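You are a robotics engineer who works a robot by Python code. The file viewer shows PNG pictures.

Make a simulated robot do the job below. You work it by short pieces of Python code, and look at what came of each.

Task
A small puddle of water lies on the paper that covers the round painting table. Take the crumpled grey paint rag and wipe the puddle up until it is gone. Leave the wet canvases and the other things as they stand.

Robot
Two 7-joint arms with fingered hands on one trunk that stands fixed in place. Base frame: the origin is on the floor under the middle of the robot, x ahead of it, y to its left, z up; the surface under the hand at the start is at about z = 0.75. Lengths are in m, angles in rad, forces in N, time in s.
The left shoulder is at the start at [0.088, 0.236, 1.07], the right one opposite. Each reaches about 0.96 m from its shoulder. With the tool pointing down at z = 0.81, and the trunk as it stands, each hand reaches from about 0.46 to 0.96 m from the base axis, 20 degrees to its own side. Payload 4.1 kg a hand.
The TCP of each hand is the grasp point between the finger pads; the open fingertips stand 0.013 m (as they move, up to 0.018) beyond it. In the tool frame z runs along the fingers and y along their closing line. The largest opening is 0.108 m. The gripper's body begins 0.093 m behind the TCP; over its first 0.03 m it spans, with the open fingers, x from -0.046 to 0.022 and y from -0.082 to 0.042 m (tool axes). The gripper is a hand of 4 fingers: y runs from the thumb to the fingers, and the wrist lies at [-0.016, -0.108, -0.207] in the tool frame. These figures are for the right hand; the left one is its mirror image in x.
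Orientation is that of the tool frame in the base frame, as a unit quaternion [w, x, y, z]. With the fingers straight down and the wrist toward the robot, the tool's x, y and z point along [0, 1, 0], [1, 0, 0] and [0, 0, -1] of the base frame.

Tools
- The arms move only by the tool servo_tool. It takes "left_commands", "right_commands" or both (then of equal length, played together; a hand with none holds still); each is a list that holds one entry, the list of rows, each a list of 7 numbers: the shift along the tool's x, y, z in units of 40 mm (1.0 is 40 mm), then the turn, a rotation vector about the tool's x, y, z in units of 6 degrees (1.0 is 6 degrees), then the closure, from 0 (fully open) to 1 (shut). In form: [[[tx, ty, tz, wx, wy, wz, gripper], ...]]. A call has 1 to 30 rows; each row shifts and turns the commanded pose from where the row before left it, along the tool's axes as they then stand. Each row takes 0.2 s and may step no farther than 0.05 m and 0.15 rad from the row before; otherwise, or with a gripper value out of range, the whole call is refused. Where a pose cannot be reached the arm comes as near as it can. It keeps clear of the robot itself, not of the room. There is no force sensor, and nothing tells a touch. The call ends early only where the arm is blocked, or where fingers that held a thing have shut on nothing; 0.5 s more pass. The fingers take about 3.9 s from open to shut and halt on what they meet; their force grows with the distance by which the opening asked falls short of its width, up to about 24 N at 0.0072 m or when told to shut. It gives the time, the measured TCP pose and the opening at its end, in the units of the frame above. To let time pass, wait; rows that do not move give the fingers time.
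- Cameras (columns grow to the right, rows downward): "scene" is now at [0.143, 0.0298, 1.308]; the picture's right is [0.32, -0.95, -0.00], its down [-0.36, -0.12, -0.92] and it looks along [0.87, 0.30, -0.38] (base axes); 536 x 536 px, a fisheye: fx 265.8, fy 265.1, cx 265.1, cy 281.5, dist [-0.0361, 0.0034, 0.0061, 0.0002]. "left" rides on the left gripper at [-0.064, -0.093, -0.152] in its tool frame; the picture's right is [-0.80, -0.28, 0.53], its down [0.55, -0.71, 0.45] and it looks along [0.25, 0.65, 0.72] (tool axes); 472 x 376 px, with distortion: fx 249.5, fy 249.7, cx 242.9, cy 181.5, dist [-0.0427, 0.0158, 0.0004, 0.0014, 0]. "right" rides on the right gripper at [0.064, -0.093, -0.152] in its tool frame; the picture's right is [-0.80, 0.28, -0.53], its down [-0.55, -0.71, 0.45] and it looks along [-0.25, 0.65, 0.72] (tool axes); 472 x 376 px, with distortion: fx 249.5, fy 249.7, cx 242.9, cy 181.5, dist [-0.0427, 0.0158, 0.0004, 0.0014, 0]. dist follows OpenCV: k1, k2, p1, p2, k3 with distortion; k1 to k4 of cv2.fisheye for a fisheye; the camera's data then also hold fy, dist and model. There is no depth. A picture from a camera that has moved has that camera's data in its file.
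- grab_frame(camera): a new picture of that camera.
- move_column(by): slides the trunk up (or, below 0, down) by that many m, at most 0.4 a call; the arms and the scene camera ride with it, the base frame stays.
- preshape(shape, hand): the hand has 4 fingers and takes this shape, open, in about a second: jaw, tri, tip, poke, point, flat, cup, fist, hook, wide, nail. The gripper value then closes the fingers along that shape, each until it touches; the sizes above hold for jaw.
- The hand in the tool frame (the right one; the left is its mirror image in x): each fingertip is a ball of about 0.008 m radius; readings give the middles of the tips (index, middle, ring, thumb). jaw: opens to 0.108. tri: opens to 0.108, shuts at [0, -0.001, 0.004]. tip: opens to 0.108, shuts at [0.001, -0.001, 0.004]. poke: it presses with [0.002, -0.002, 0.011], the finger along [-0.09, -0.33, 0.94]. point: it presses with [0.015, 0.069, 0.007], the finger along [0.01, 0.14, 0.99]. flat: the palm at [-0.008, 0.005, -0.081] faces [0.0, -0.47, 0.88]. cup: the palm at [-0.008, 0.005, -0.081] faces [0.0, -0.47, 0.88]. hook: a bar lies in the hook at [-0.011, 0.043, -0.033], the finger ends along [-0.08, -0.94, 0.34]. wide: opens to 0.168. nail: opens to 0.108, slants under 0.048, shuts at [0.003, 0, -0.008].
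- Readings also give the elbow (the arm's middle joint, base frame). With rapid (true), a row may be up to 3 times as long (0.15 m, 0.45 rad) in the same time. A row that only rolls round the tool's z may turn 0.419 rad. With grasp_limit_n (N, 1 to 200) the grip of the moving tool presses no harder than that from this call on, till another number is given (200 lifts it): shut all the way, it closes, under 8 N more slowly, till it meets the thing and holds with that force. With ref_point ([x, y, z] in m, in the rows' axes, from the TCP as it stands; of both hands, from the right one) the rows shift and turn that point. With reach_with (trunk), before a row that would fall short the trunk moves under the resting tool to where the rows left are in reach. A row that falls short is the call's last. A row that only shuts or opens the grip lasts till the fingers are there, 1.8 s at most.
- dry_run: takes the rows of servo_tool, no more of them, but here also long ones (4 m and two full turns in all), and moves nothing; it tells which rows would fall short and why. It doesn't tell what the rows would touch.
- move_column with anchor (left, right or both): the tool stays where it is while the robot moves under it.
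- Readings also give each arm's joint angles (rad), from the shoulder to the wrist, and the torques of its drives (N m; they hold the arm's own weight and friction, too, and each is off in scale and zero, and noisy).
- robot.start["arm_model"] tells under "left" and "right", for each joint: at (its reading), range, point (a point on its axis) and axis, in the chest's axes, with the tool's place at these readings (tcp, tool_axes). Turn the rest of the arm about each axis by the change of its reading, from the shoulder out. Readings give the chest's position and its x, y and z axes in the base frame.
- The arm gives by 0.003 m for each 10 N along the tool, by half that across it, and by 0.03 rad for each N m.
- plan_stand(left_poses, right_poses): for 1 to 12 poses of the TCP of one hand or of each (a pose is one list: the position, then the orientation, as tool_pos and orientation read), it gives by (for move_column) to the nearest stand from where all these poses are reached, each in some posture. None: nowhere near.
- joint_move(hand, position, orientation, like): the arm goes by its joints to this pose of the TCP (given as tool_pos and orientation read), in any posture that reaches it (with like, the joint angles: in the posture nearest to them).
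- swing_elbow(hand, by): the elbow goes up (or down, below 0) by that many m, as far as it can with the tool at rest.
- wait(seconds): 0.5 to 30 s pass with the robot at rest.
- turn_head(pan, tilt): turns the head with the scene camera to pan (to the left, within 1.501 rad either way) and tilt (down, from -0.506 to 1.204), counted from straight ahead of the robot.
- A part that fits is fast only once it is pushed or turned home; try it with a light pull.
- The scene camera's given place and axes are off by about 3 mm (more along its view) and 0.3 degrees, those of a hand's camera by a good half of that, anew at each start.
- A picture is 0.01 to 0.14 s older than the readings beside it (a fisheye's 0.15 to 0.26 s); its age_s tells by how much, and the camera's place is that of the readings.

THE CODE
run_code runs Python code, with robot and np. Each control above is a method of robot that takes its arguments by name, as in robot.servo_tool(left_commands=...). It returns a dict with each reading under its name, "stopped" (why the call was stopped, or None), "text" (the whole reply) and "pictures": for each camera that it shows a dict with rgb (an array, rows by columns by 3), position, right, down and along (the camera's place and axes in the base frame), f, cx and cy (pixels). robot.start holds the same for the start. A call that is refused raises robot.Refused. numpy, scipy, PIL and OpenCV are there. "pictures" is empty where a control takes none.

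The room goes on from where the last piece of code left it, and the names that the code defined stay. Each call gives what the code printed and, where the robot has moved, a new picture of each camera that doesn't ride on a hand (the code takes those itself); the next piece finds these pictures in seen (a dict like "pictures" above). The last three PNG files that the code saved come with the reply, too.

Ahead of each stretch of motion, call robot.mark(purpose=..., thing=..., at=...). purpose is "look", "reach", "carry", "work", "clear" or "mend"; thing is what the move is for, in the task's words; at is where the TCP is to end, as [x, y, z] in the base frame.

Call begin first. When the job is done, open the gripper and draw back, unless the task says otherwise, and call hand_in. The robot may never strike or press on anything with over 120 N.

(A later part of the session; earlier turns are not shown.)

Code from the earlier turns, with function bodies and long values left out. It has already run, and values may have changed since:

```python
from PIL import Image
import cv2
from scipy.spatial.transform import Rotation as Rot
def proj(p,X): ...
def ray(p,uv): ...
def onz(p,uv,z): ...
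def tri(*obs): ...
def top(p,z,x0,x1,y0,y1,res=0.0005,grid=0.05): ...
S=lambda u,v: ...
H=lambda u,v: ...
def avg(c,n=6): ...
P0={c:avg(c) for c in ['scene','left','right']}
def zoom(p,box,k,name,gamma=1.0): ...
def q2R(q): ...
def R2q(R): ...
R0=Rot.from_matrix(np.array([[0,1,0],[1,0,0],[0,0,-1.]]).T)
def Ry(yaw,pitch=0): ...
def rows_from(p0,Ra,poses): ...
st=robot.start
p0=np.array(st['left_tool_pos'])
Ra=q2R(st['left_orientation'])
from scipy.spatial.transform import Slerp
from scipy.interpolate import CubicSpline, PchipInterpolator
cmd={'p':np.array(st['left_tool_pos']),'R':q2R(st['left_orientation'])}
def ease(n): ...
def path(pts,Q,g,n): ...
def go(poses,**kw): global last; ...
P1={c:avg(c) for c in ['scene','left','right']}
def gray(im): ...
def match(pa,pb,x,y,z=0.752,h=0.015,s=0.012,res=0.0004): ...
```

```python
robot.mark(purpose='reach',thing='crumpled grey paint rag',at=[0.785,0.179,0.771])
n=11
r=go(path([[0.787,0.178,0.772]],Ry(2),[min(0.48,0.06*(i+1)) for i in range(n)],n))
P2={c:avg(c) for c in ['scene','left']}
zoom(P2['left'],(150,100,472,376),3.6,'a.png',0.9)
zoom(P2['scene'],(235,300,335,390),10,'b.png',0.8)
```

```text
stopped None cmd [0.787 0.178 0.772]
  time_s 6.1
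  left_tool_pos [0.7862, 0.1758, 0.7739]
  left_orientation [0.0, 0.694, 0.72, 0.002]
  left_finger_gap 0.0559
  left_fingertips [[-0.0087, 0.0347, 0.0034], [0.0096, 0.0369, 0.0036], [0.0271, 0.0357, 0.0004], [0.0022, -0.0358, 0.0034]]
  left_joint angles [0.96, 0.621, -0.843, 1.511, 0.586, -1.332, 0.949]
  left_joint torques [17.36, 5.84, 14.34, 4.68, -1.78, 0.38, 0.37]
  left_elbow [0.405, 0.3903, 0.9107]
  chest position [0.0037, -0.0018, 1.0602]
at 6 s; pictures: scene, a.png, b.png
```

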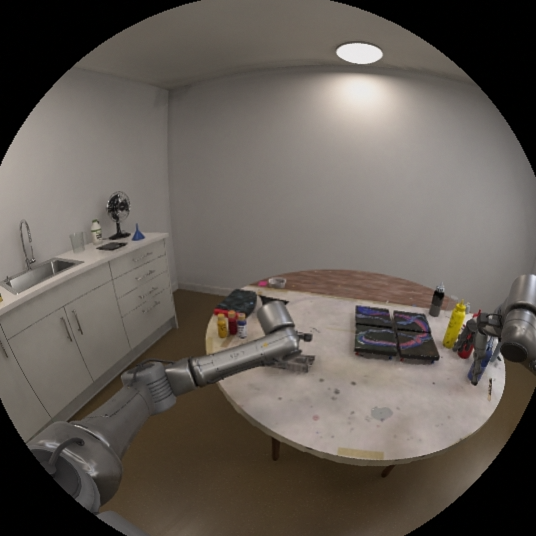

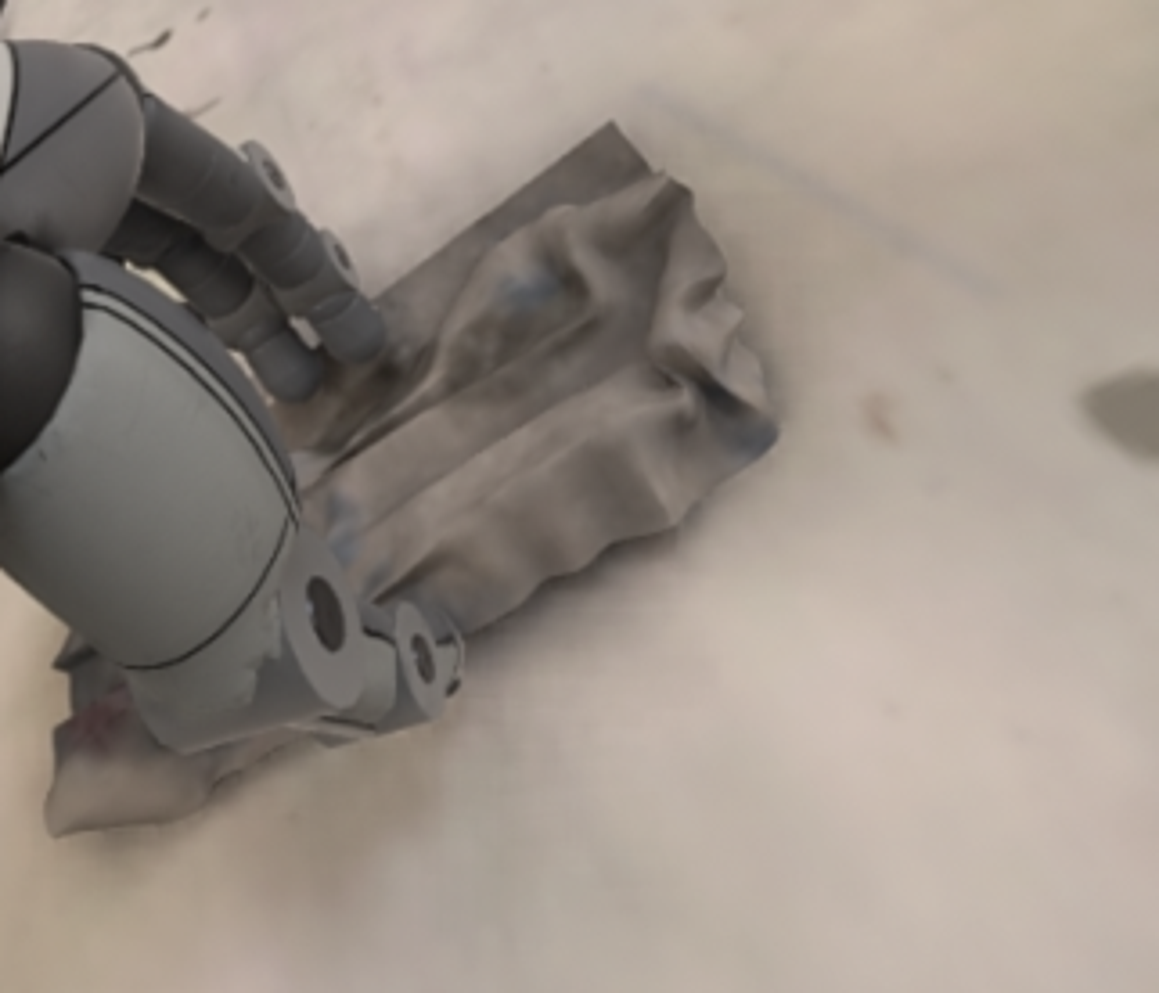

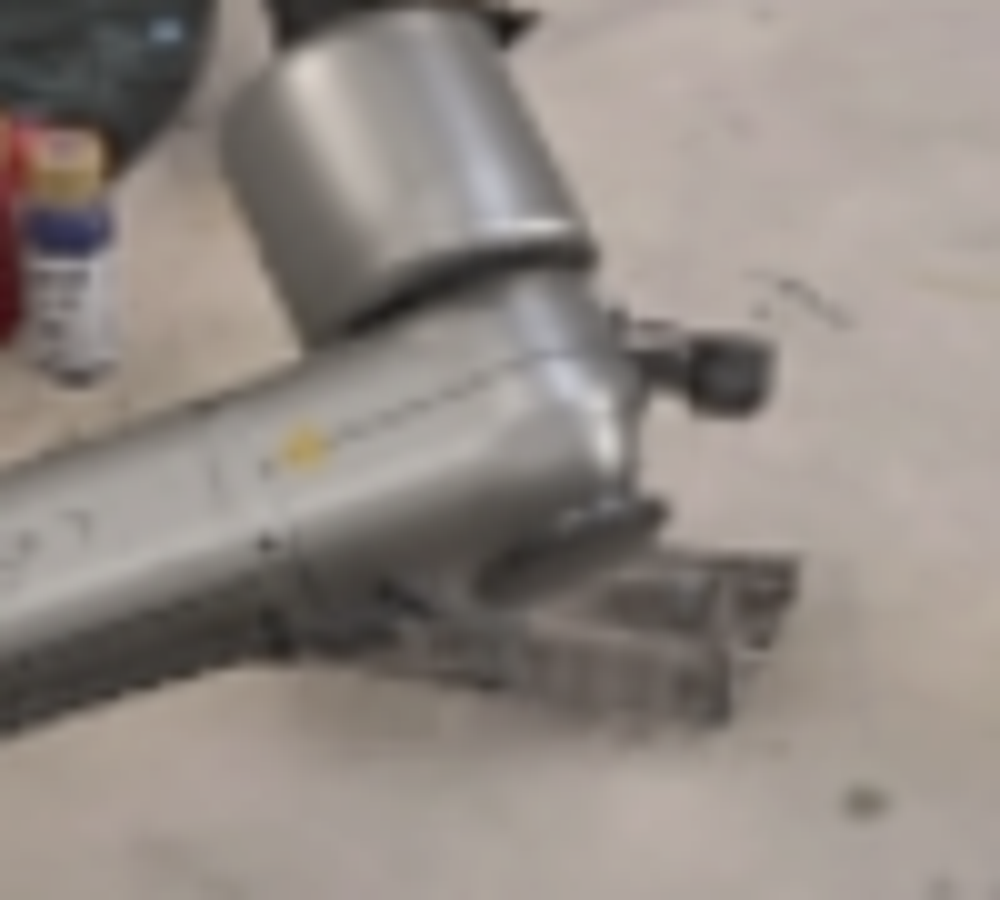

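```python
for x,y in [(0.7556,0.0843),(1.016,0.122),(1.0195,0.2108)]:
    print(match(P2['left'],P1['left'],x,y,h=0.01,s=0.006),match(P2['left'],P0['left'],x,y,h=0.01,s=0.006))
r=go(path([[0.786,0.178,0.7635]],Ry(2),0.48,3))
P3={c:avg(c) for c in ['left']}
zoom(P3['left'],(150,100,472,376),3.6,'a.png',0.9)
```

```text
(array([0.7583, 0.0829, 0.7441]), [0.54, 0.44], 0.89) (array([0.7554, 0.0842, 0.7521]), [0.46, 0.2], 0.96)
(array([1.0121, 0.1215, 0.7541]), [0.29, 0.26], 0.98) (array([1.0135, 0.1214, 0.7538]), [0.48, 0.28], 0.94)
(array([1.0141, 0.2084, 0.755 ]), [0.45, 0.39], 1.0) (array([1.0185, 0.2101, 0.753 ]), [0.4, 0.24], 0.99)
stopped None cmd [0.786  0.178  0.7635]
  time_s 7.0
  left_tool_pos [0.7848, 0.1769, 0.7642]
  left_orientation [0.001, 0.694, 0.72, 0.002]
  left_finger_gap 0.0561
  left_fingertips [[-0.0087, 0.0347, 0.0034], [0.0096, 0.0369, 0.0036], [0.0271, 0.0357, 0.0004], [0.0022, -0.0358, 0.0034]]
  left_joint angles [0.946, 0.618, -0.846, 1.51, 0.574, -1.323, 0.953]
  left_joint torques [17.51, 5.63, 13.61, 4.85, -1.85, 0.48, 0.35]
  left_elbow [0.403, 0.3896, 0.909]
  chest position [0.0036, -0.0017, 1.0601]
at 7 s; pictures: scene, a.png
```

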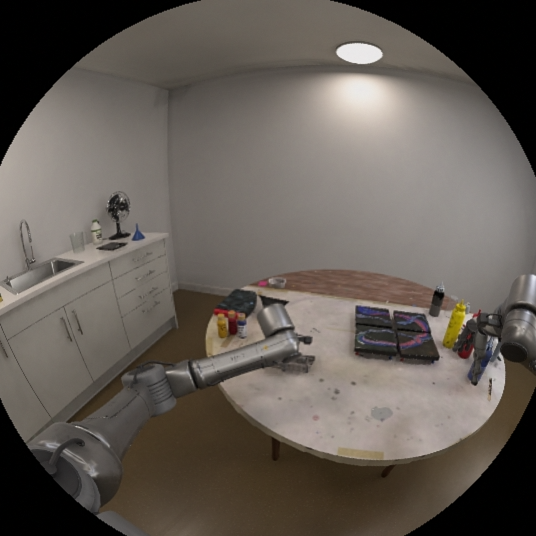

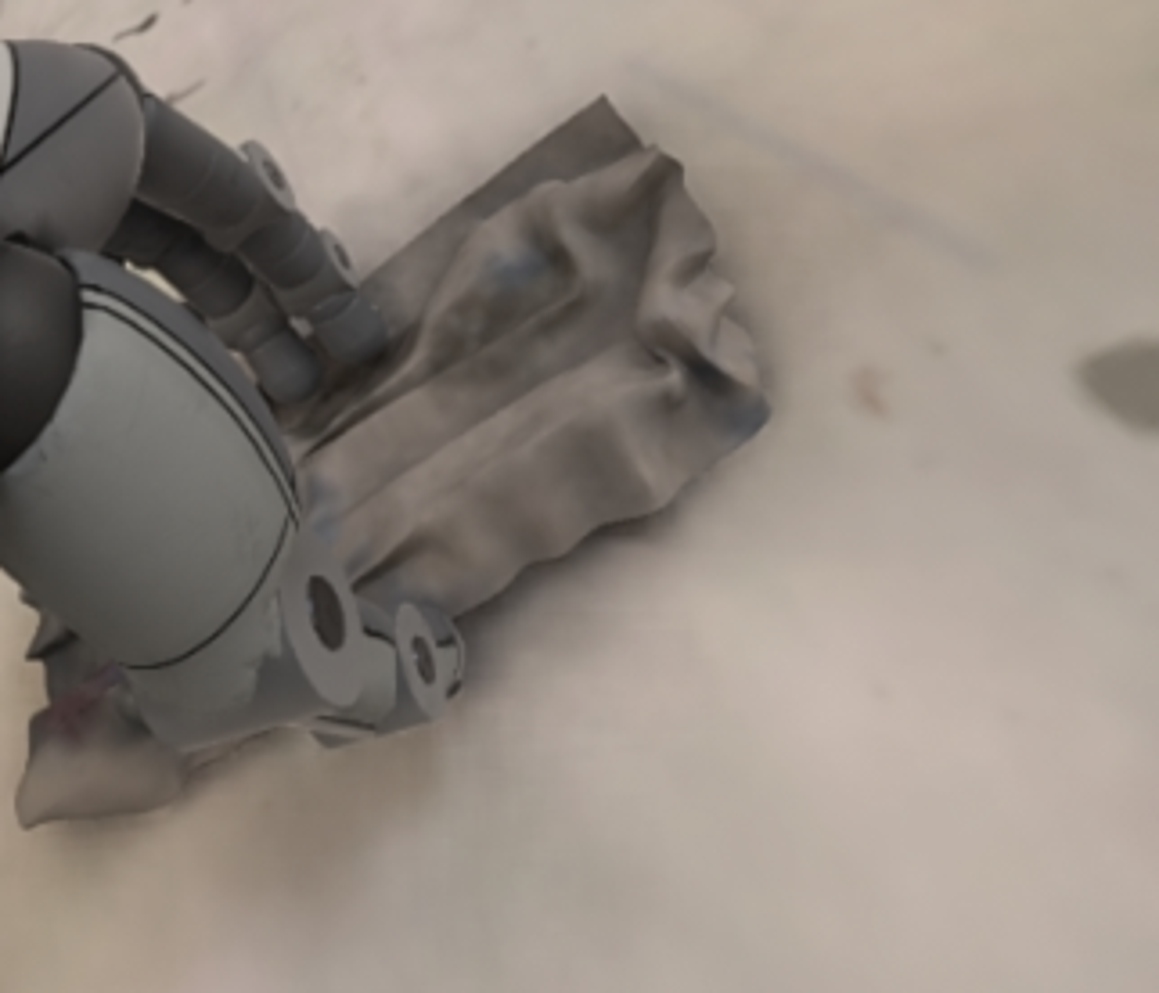

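```python
r=go([(np.array([0.786,0.178,0.763]),Ry(2),0.55),(np.array([0.786,0.178,0.763]),Ry(2),1.0),(np.array([0.786,0.178,0.763]),Ry(2),1.0)])
P4={c:avg(c) for c in ['left','scene']}
zoom(P4['left'],(150,100,472,376),3.6,'a.png',0.9)
zoom(P4['scene'],(235,300,335,390),10,'b.png',0.8)
```

```text
stopped None cmd [0.786 0.178 0.763]
  time_s 8.3
  left_tool_pos [0.7849, 0.1768, 0.7643]
  left_orientation [0.001, 0.694, 0.72, 0.002]
  left_finger_gap 0.0186
  left_fingertips [[-0.008, 0.0139, 0.0028], [0.0102, 0.0107, 0.0008], [0.0269, 0.0152, -0.0007], [-0.0033, -0.0005, -0.0031]]
  left_joint angles [0.948, 0.618, -0.846, 1.51, 0.574, -1.321, 0.953]
  left_joint torques [17.48, 6.17, 14.41, 4.01, -1.67, 0.45, 0.35]
  left_elbow [0.4008, 0.3863, 0.9086]
  chest position [0.0037, -0.0018, 1.0602]
at 10 s; pictures: scene, a.png, b.png
```

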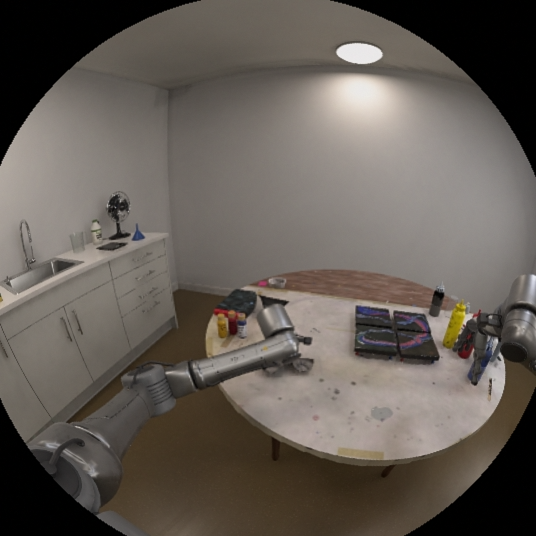

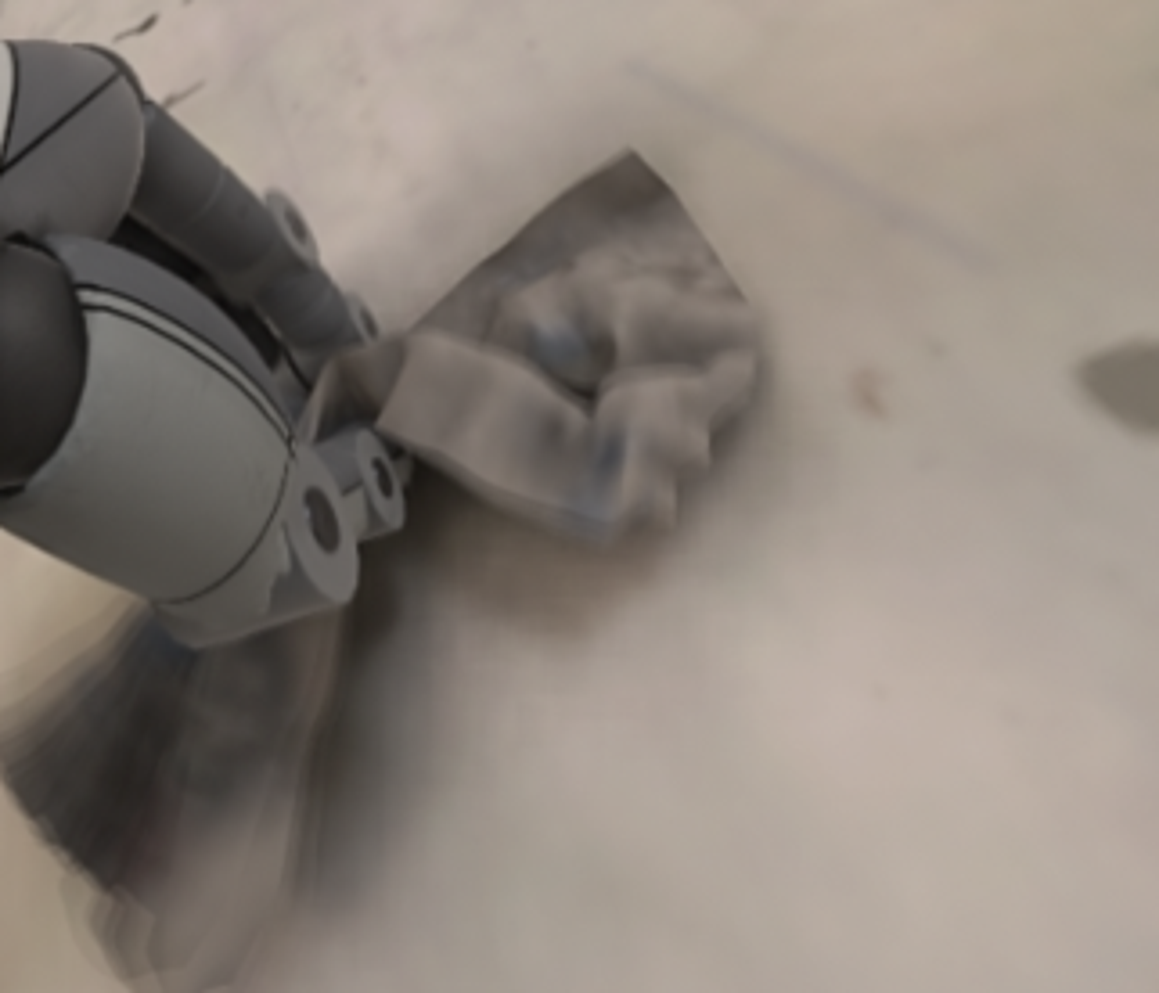

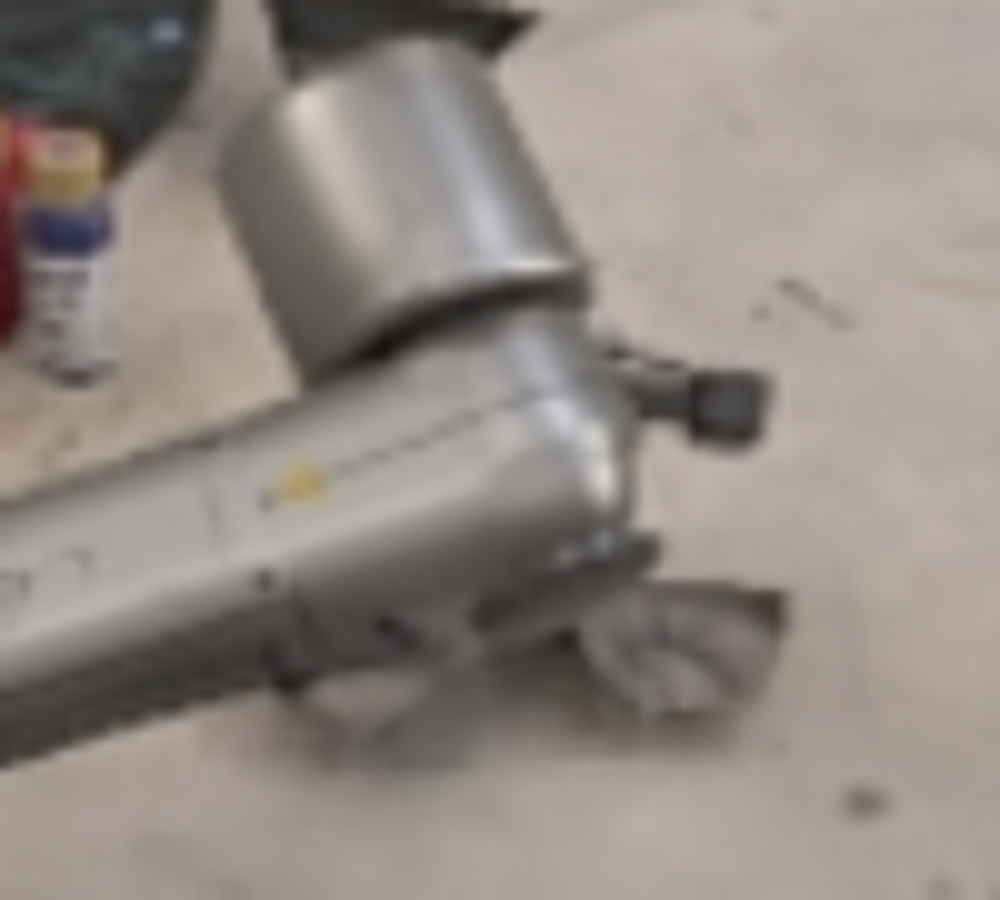

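```python
robot.mark(purpose='carry',thing='crumpled grey paint rag',at=[0.645,-0.05,0.82])
r=go(path([[0.780,0.168,0.815],[0.72,0.07,0.85],[0.645,-0.05,0.82]],Ry(-20),1.0,15))
P5={c:avg(c,2) for c in ['left','scene','right']}
zoom(P5['left'],(150,60,472,376),3.2,'a.png',0.9)
zoom(P5['scene'],(280,320,440,460),7,'b.png',0.8)
zoom(P5['right'],(0,40,240,340),3.5,'c.png',0.8)
```

```text
stopped None cmd [ 0.645 -0.05   0.82 ]
  time_s 13.1
  left_tool_pos [0.6448, -0.0503, 0.8201]
  left_orientation [0.0, 0.819, 0.574, 0.001]
  left_finger_gap 0.0009
  left_fingertips [[-0.0065, 0.0132, 0.0057], [0.011, 0.0088, 0.0043], [0.0268, 0.0038, 0.0011], [-0.0023, 0.0002, -0.0003]]
  left_joint angles [1.052, 0.407, -0.976, 1.864, 0.593, -1.562, 1.04]
  left_joint torques [16.19, 2.88, 14.27, 4.3, -1.74, 0.5, 0.18]
  left_elbow [0.4324, 0.2976, 0.9071]
  chest position [0.0048, -0.0009, 1.06]
at 13 s; pictures: scene, a.png, b.png, c.png
```

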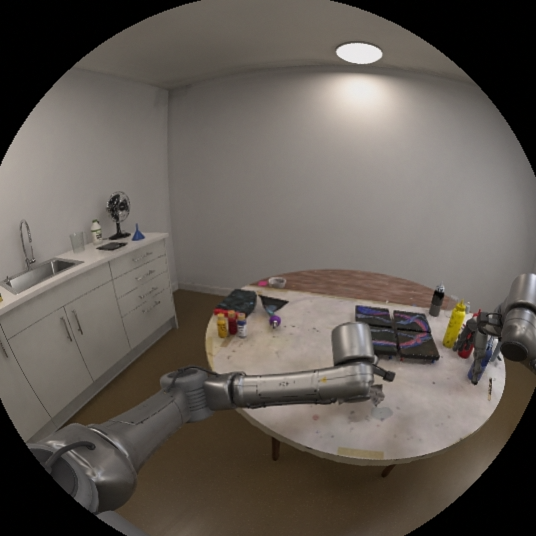

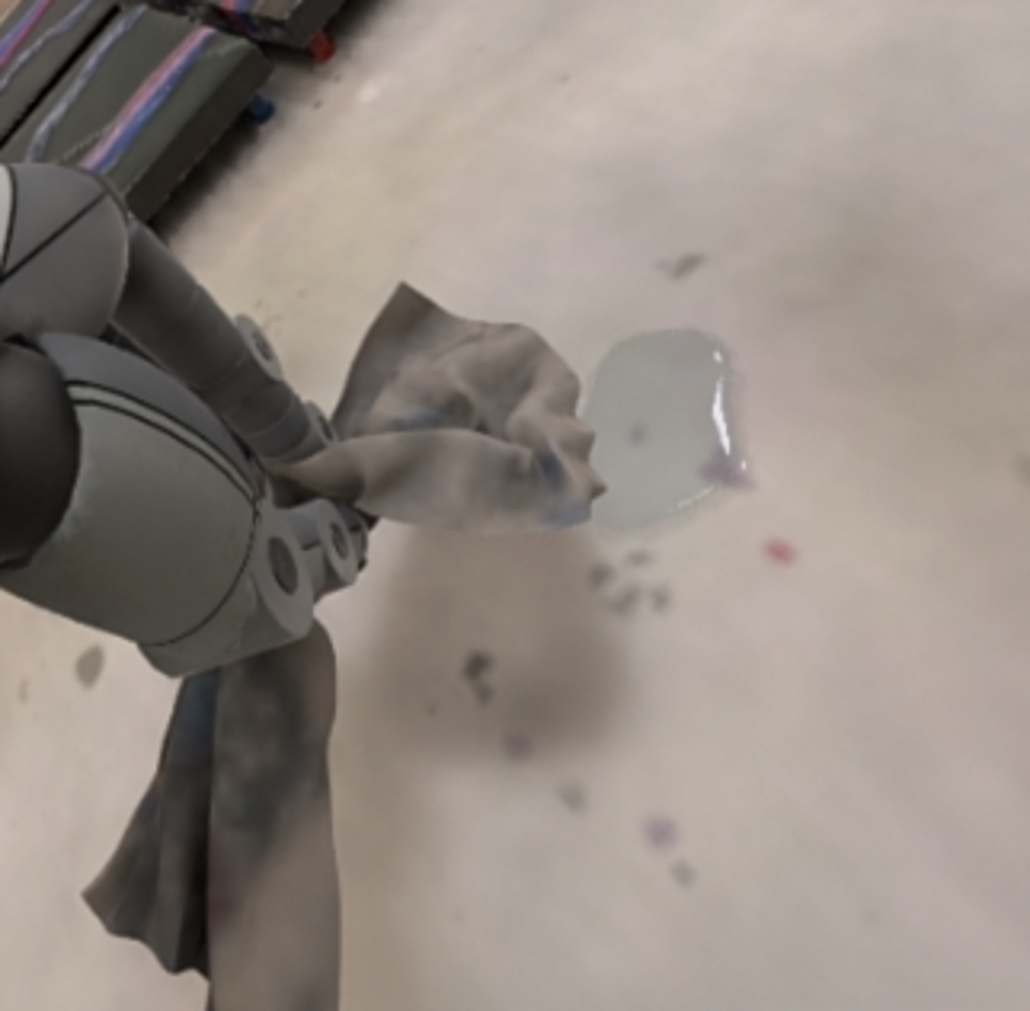

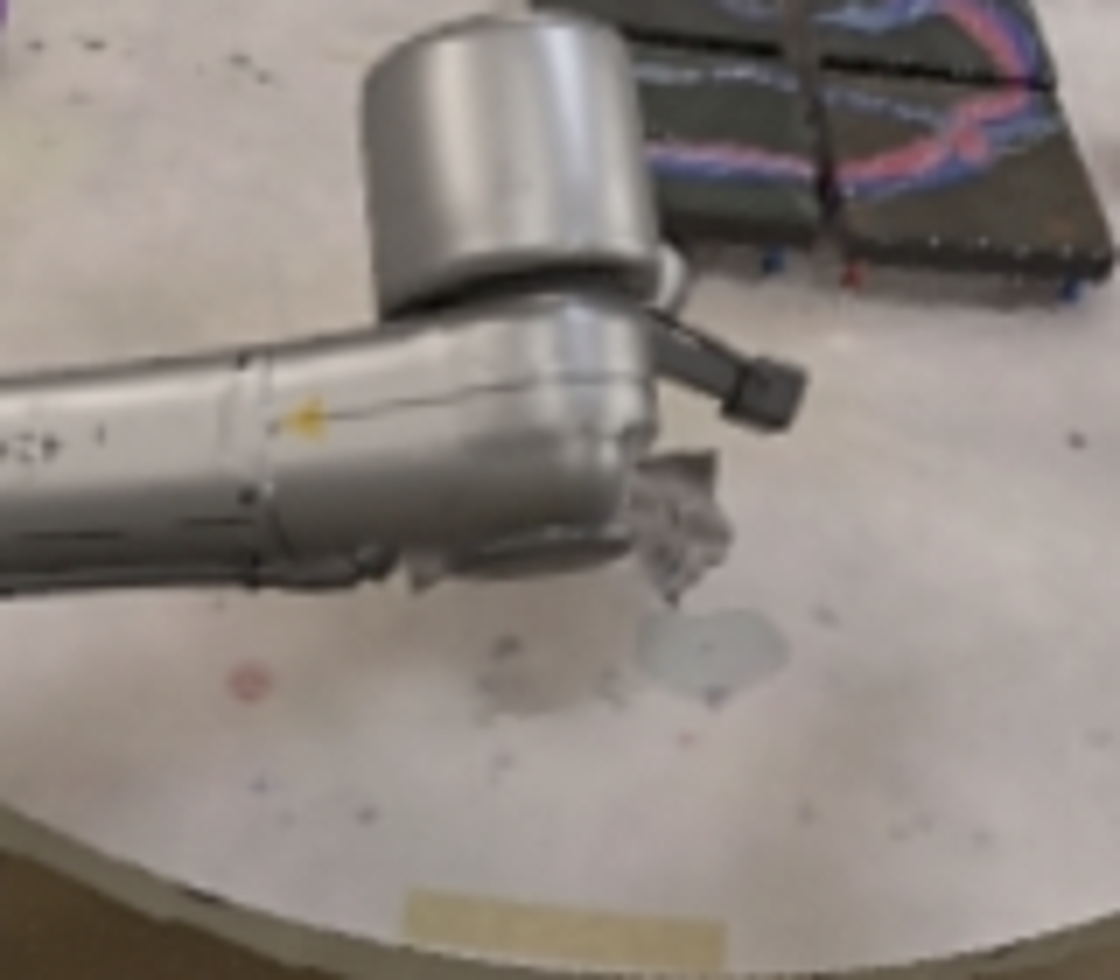

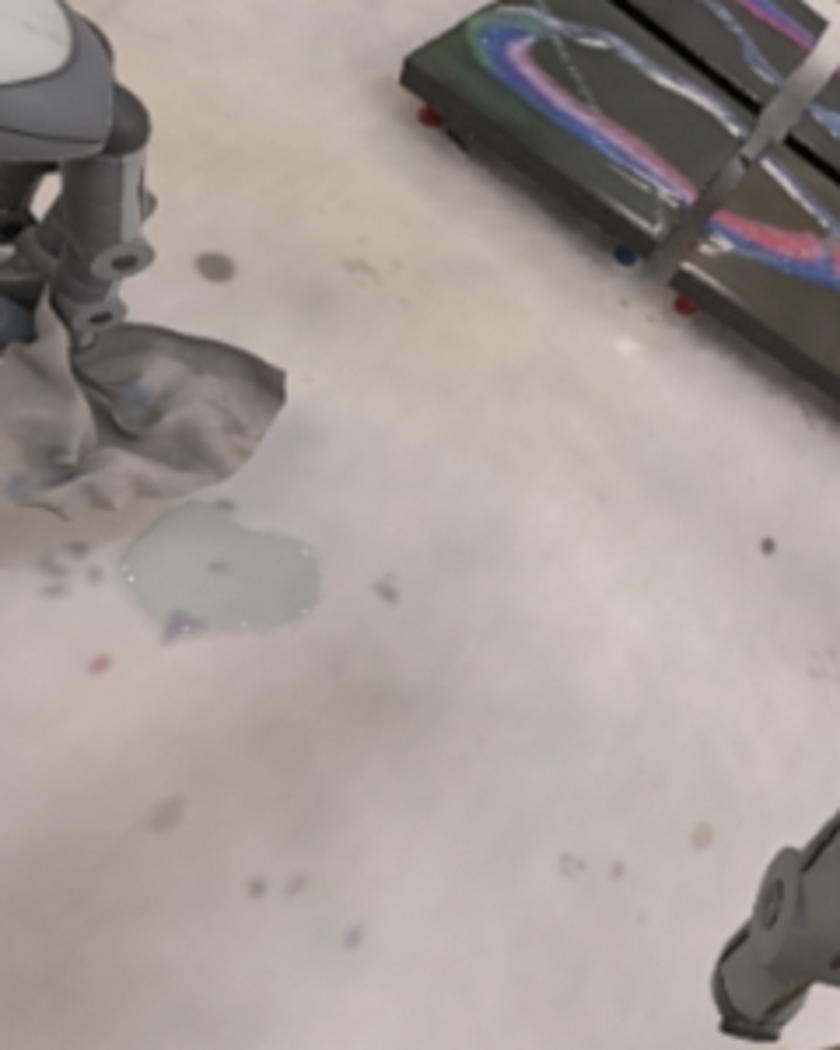

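```python
for x,y in [(0.591,-0.122),(0.663,-0.18),(0.613,-0.092),(0.554,-0.212)]:
    print(match(P5['left'],P0['right'],x,y,h=0.01,s=0.008),match(P5['left'],P0['scene'],x,y,h=0.01,s=0.008))
AM=st['arm_model']['left']
def jac(q):
    pts=np.array(AM['point']);ax=np.array(AM['axis']);tcp=np.array(AM['tcp'])
    for i in range(7):
        R=Rot.from_rotvec(ax[i]*(q[i]-AM['at'][i]));o=pts[i].copy()
        pts[i+1:]=R.apply(pts[i+1:]-o)+o if i<6 else pts[i+1:]
        ax[i+1:]=R.apply(ax[i+1:]) if i<6 else ax[i+1:]
        tcp=R.apply(tcp-o)+o
    return np.cross(ax,tcp-pts),pts
print(jac(last['left_joint angles'])[0].round(3))
robot.mark(purpose='work',thing='puddle of water',at=[0.638,-0.085,0.767])
r=go(path([[0.641,-0.07,0.785],[0.638,-0.085,0.766]],Ry(-20),1.0,6))
P6={c:avg(c,1) for c in ['left','right']}
zoom(P6['left'],(150,60,472,376),3.2,'a.png',0.9)
zoom(P6['right'],(0,40,240,340),3.5,'c.png',0.8)
```

```text
(array([ 0.5925, -0.121 ,  0.7568]), [3.83, 2.58], 0.98) (array([ 0.5893, -0.1196,  0.7591]), [1.39, 0.4], 0.8)
(array([ 0.6647, -0.1785,  0.7548]), [3.21, 2.2], 1.0) (array([ 0.6542, -0.1733,  0.7671]), [0.27, 0.07], 0.95)
(array([ 0.6162, -0.0931,  0.7389]), [1.78, 1.24], 0.51) (array([ 0.6147, -0.0968,  0.7426]), [5.28, 1.59], 0.69)
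(array([ 0.5566, -0.2045,  0.7652]), [7.69, 4.03], 1.0) (array([ 0.5519, -0.2001,  0.7673]), [3.85, 0.96], 1.0)
[[ 0.161 -0.168  0.546]
 [ 0.3    0.58   0.001]
 [ 0.185  0.029  0.384]
 [-0.283 -0.215  0.19 ]
 [-0.174 -0.061 -0.141]
 [ 0.022 -0.22   0.066]
 [-0.001 -0.04   0.01 ]]
stopped None cmd [ 0.638 -0.085  0.766]
  time_s 15.0
  left_tool_pos [0.6366, -0.0876, 0.7657]
  left_orientation [0.0, 0.819, 0.574, 0.001]
  left_finger_gap 0.0008
  left_fingertips [[-0.0065, 0.0132, 0.0057], [0.011, 0.0088, 0.0043], [0.0268, 0.0038, 0.0011], [-0.0023, 0.0002, -0.0003]]
  left_joint angles [1.014, 0.325, -1.07, 1.77, 0.496, -1.487, 1.08]
  left_joint torques [15.92, 2.02, 13.61, 5.46, -1.9, 0.47, 0.23]
  left_elbow [0.4196, 0.274, 0.8841]
  chest position [0.0048, -0.002, 1.0611]
at 15 s; pictures: scene, a.png, c.png
```

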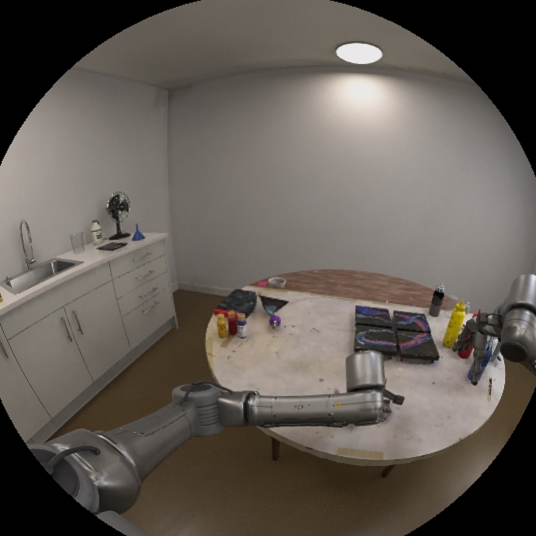

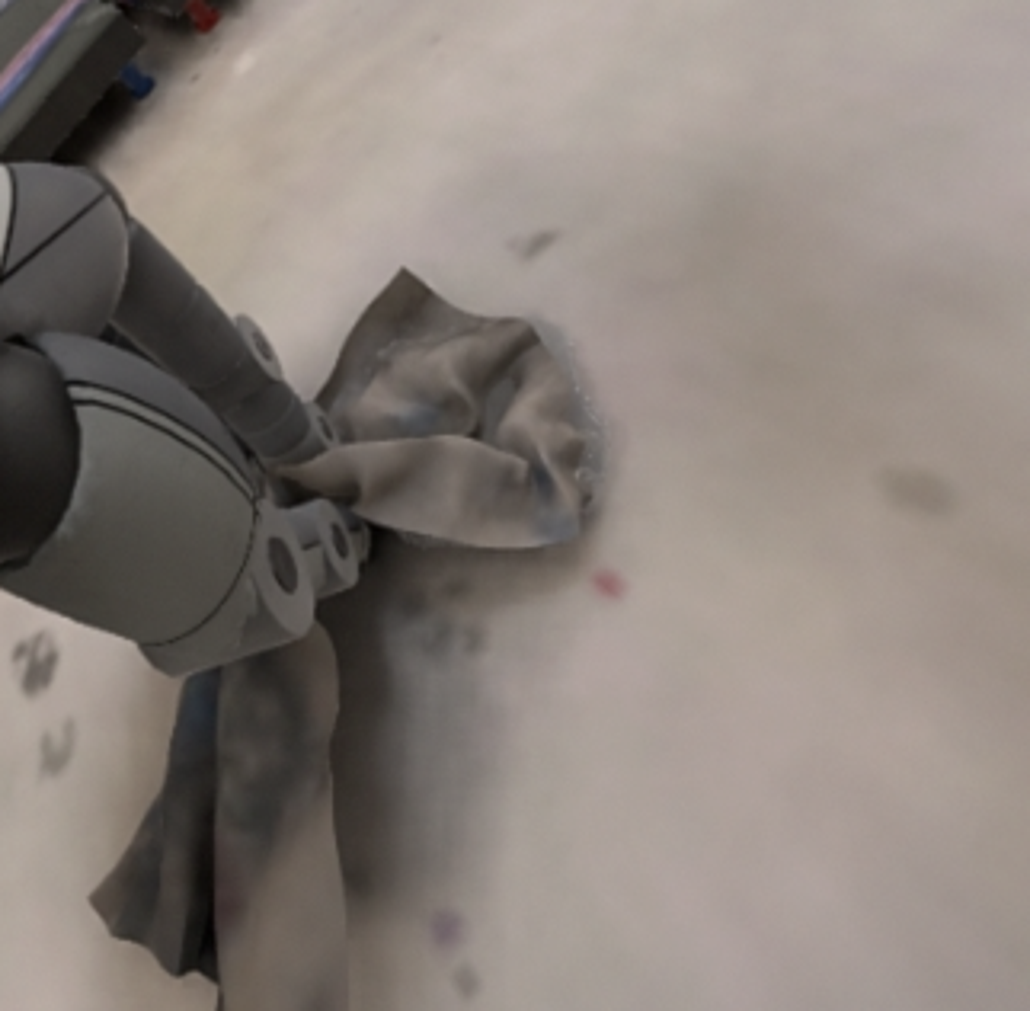

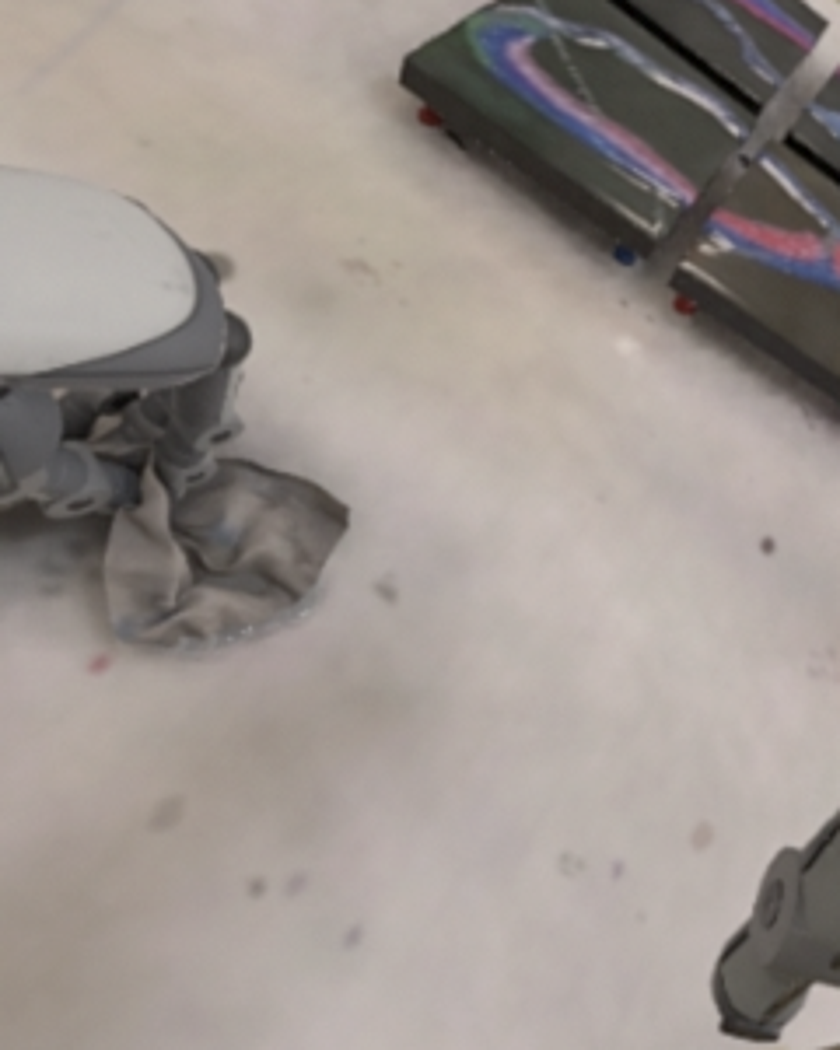

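```python
robot.mark(purpose='work',thing='puddle of water',at=[0.638,-0.085,0.764])
poses=[]
for i in range(1,31):
    a=2*np.pi*i/30
    poses.append((np.array([0.638+0.015*np.sin(a),-0.125+0.04*np.cos(a),max(0.764,0.766-0.001*i)]),Ry(-20),1.0))
r=go(poses)
P7={c:avg(c,1) for c in ['left','right']}
zoom(P7['left'],(150,60,472,376),3.2,'a.png',0.9)
zoom(P7['right'],(0,100,180,300),5,'c.png',0.8)
```

```text
stopped None cmd [ 0.638 -0.085  0.764]
  time_s 21.5
  left_tool_pos [0.6381, -0.0874, 0.7642]
  left_orientation [0.001, 0.819, 0.574, 0.001]
  left_finger_gap 0.0008
  left_fingertips [[-0.0065, 0.0132, 0.0057], [0.011, 0.0088, 0.0043], [0.0268, 0.0038, 0.0011], [-0.0023, 0.0002, -0.0003]]
  left_joint angles [1.016, 0.325, -1.072, 1.768, 0.497, -1.484, 1.082]
  left_joint torques [16.66, 1.41, 14.45, 4.2, -1.67, 0.44, 0.23]
  left_elbow [0.4196, 0.274, 0.8841]
  chest position [0.0042, -0.0015, 1.0599]
at 22 s; pictures: scene, a.png, c.png
```

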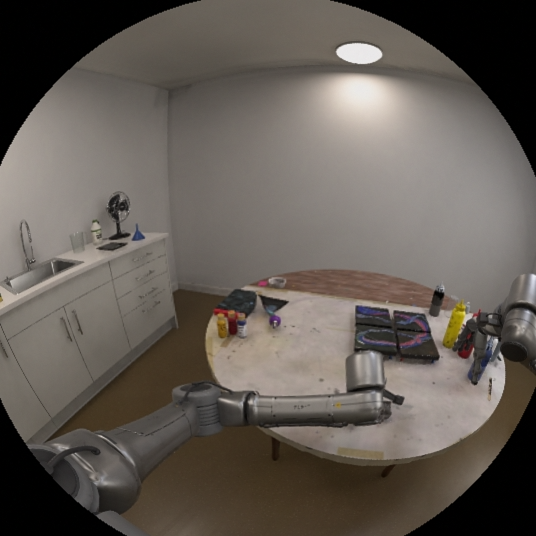

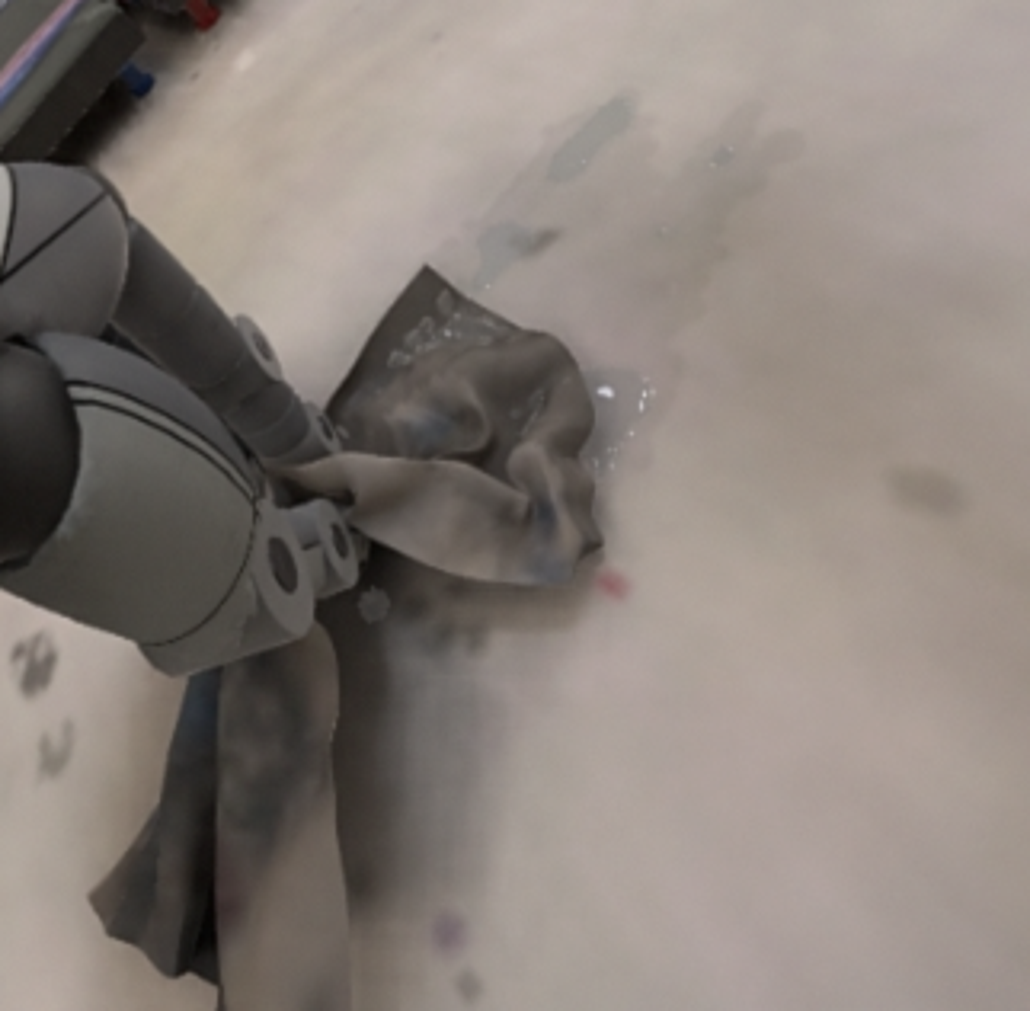

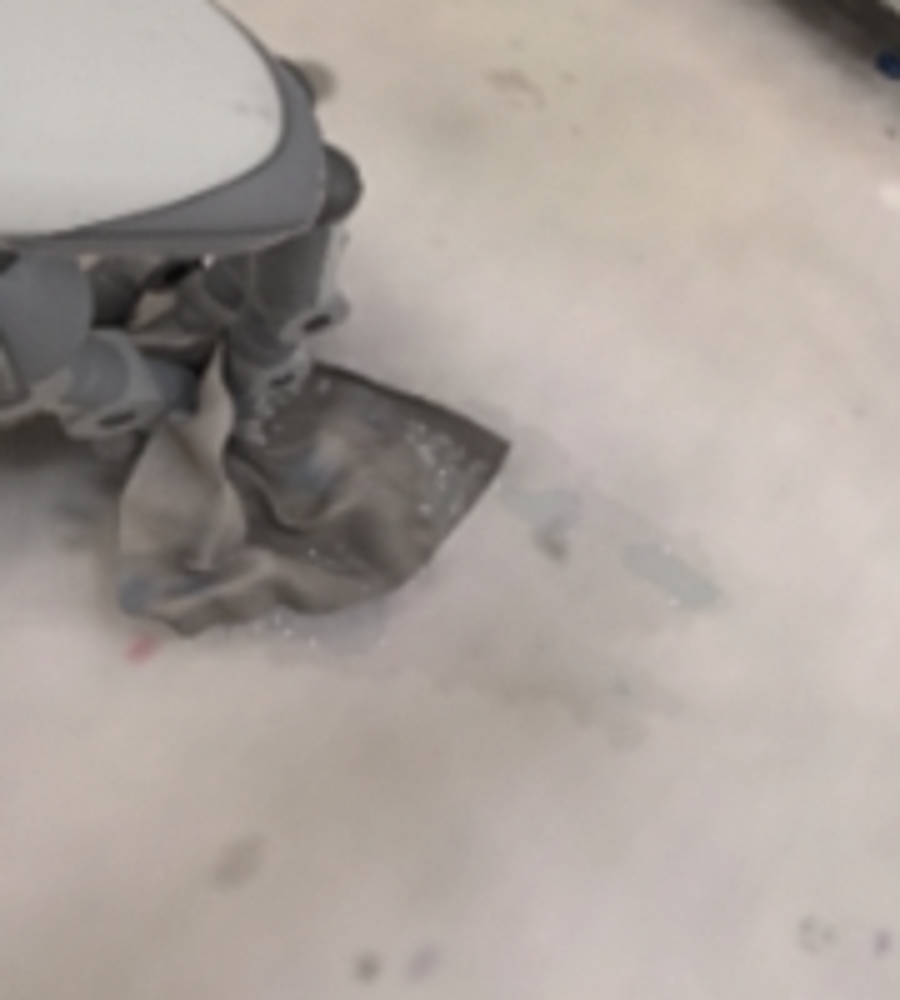

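```python
P7={c:avg(c,4) for c in ['left','right','scene']}
def enh(im,lo=110,hi=215): return np.clip((im.astype(float)-lo)/(hi-lo)*255,0,255).astype(np.uint8)
def E(p,lo=100,hi=215): q=dict(p);q['rgb']=enh(p['rgb'],lo,hi);return q
box=(0.53,0.75,-0.3,0.0)
Image.fromarray(np.vstack([np.hstack([top(E(P6['right']),0.751,*box,0.00045),top(E(P7['right']),0.751,*box,0.00045)]),np.hstack([top(E(P6['left']),0.751,*box,0.00045),top(E(P7['left']),0.751,*box,0.00045)])])).save('a.png')
zoom(P7['scene'],(280,330,536,470),5,'b.png',0.8)
zoom(P7['left'],(150,60,472,376),3.2,'c.png',0.7)
```

```text
at 22 s; pictures: a.png, b.png, c.png
```

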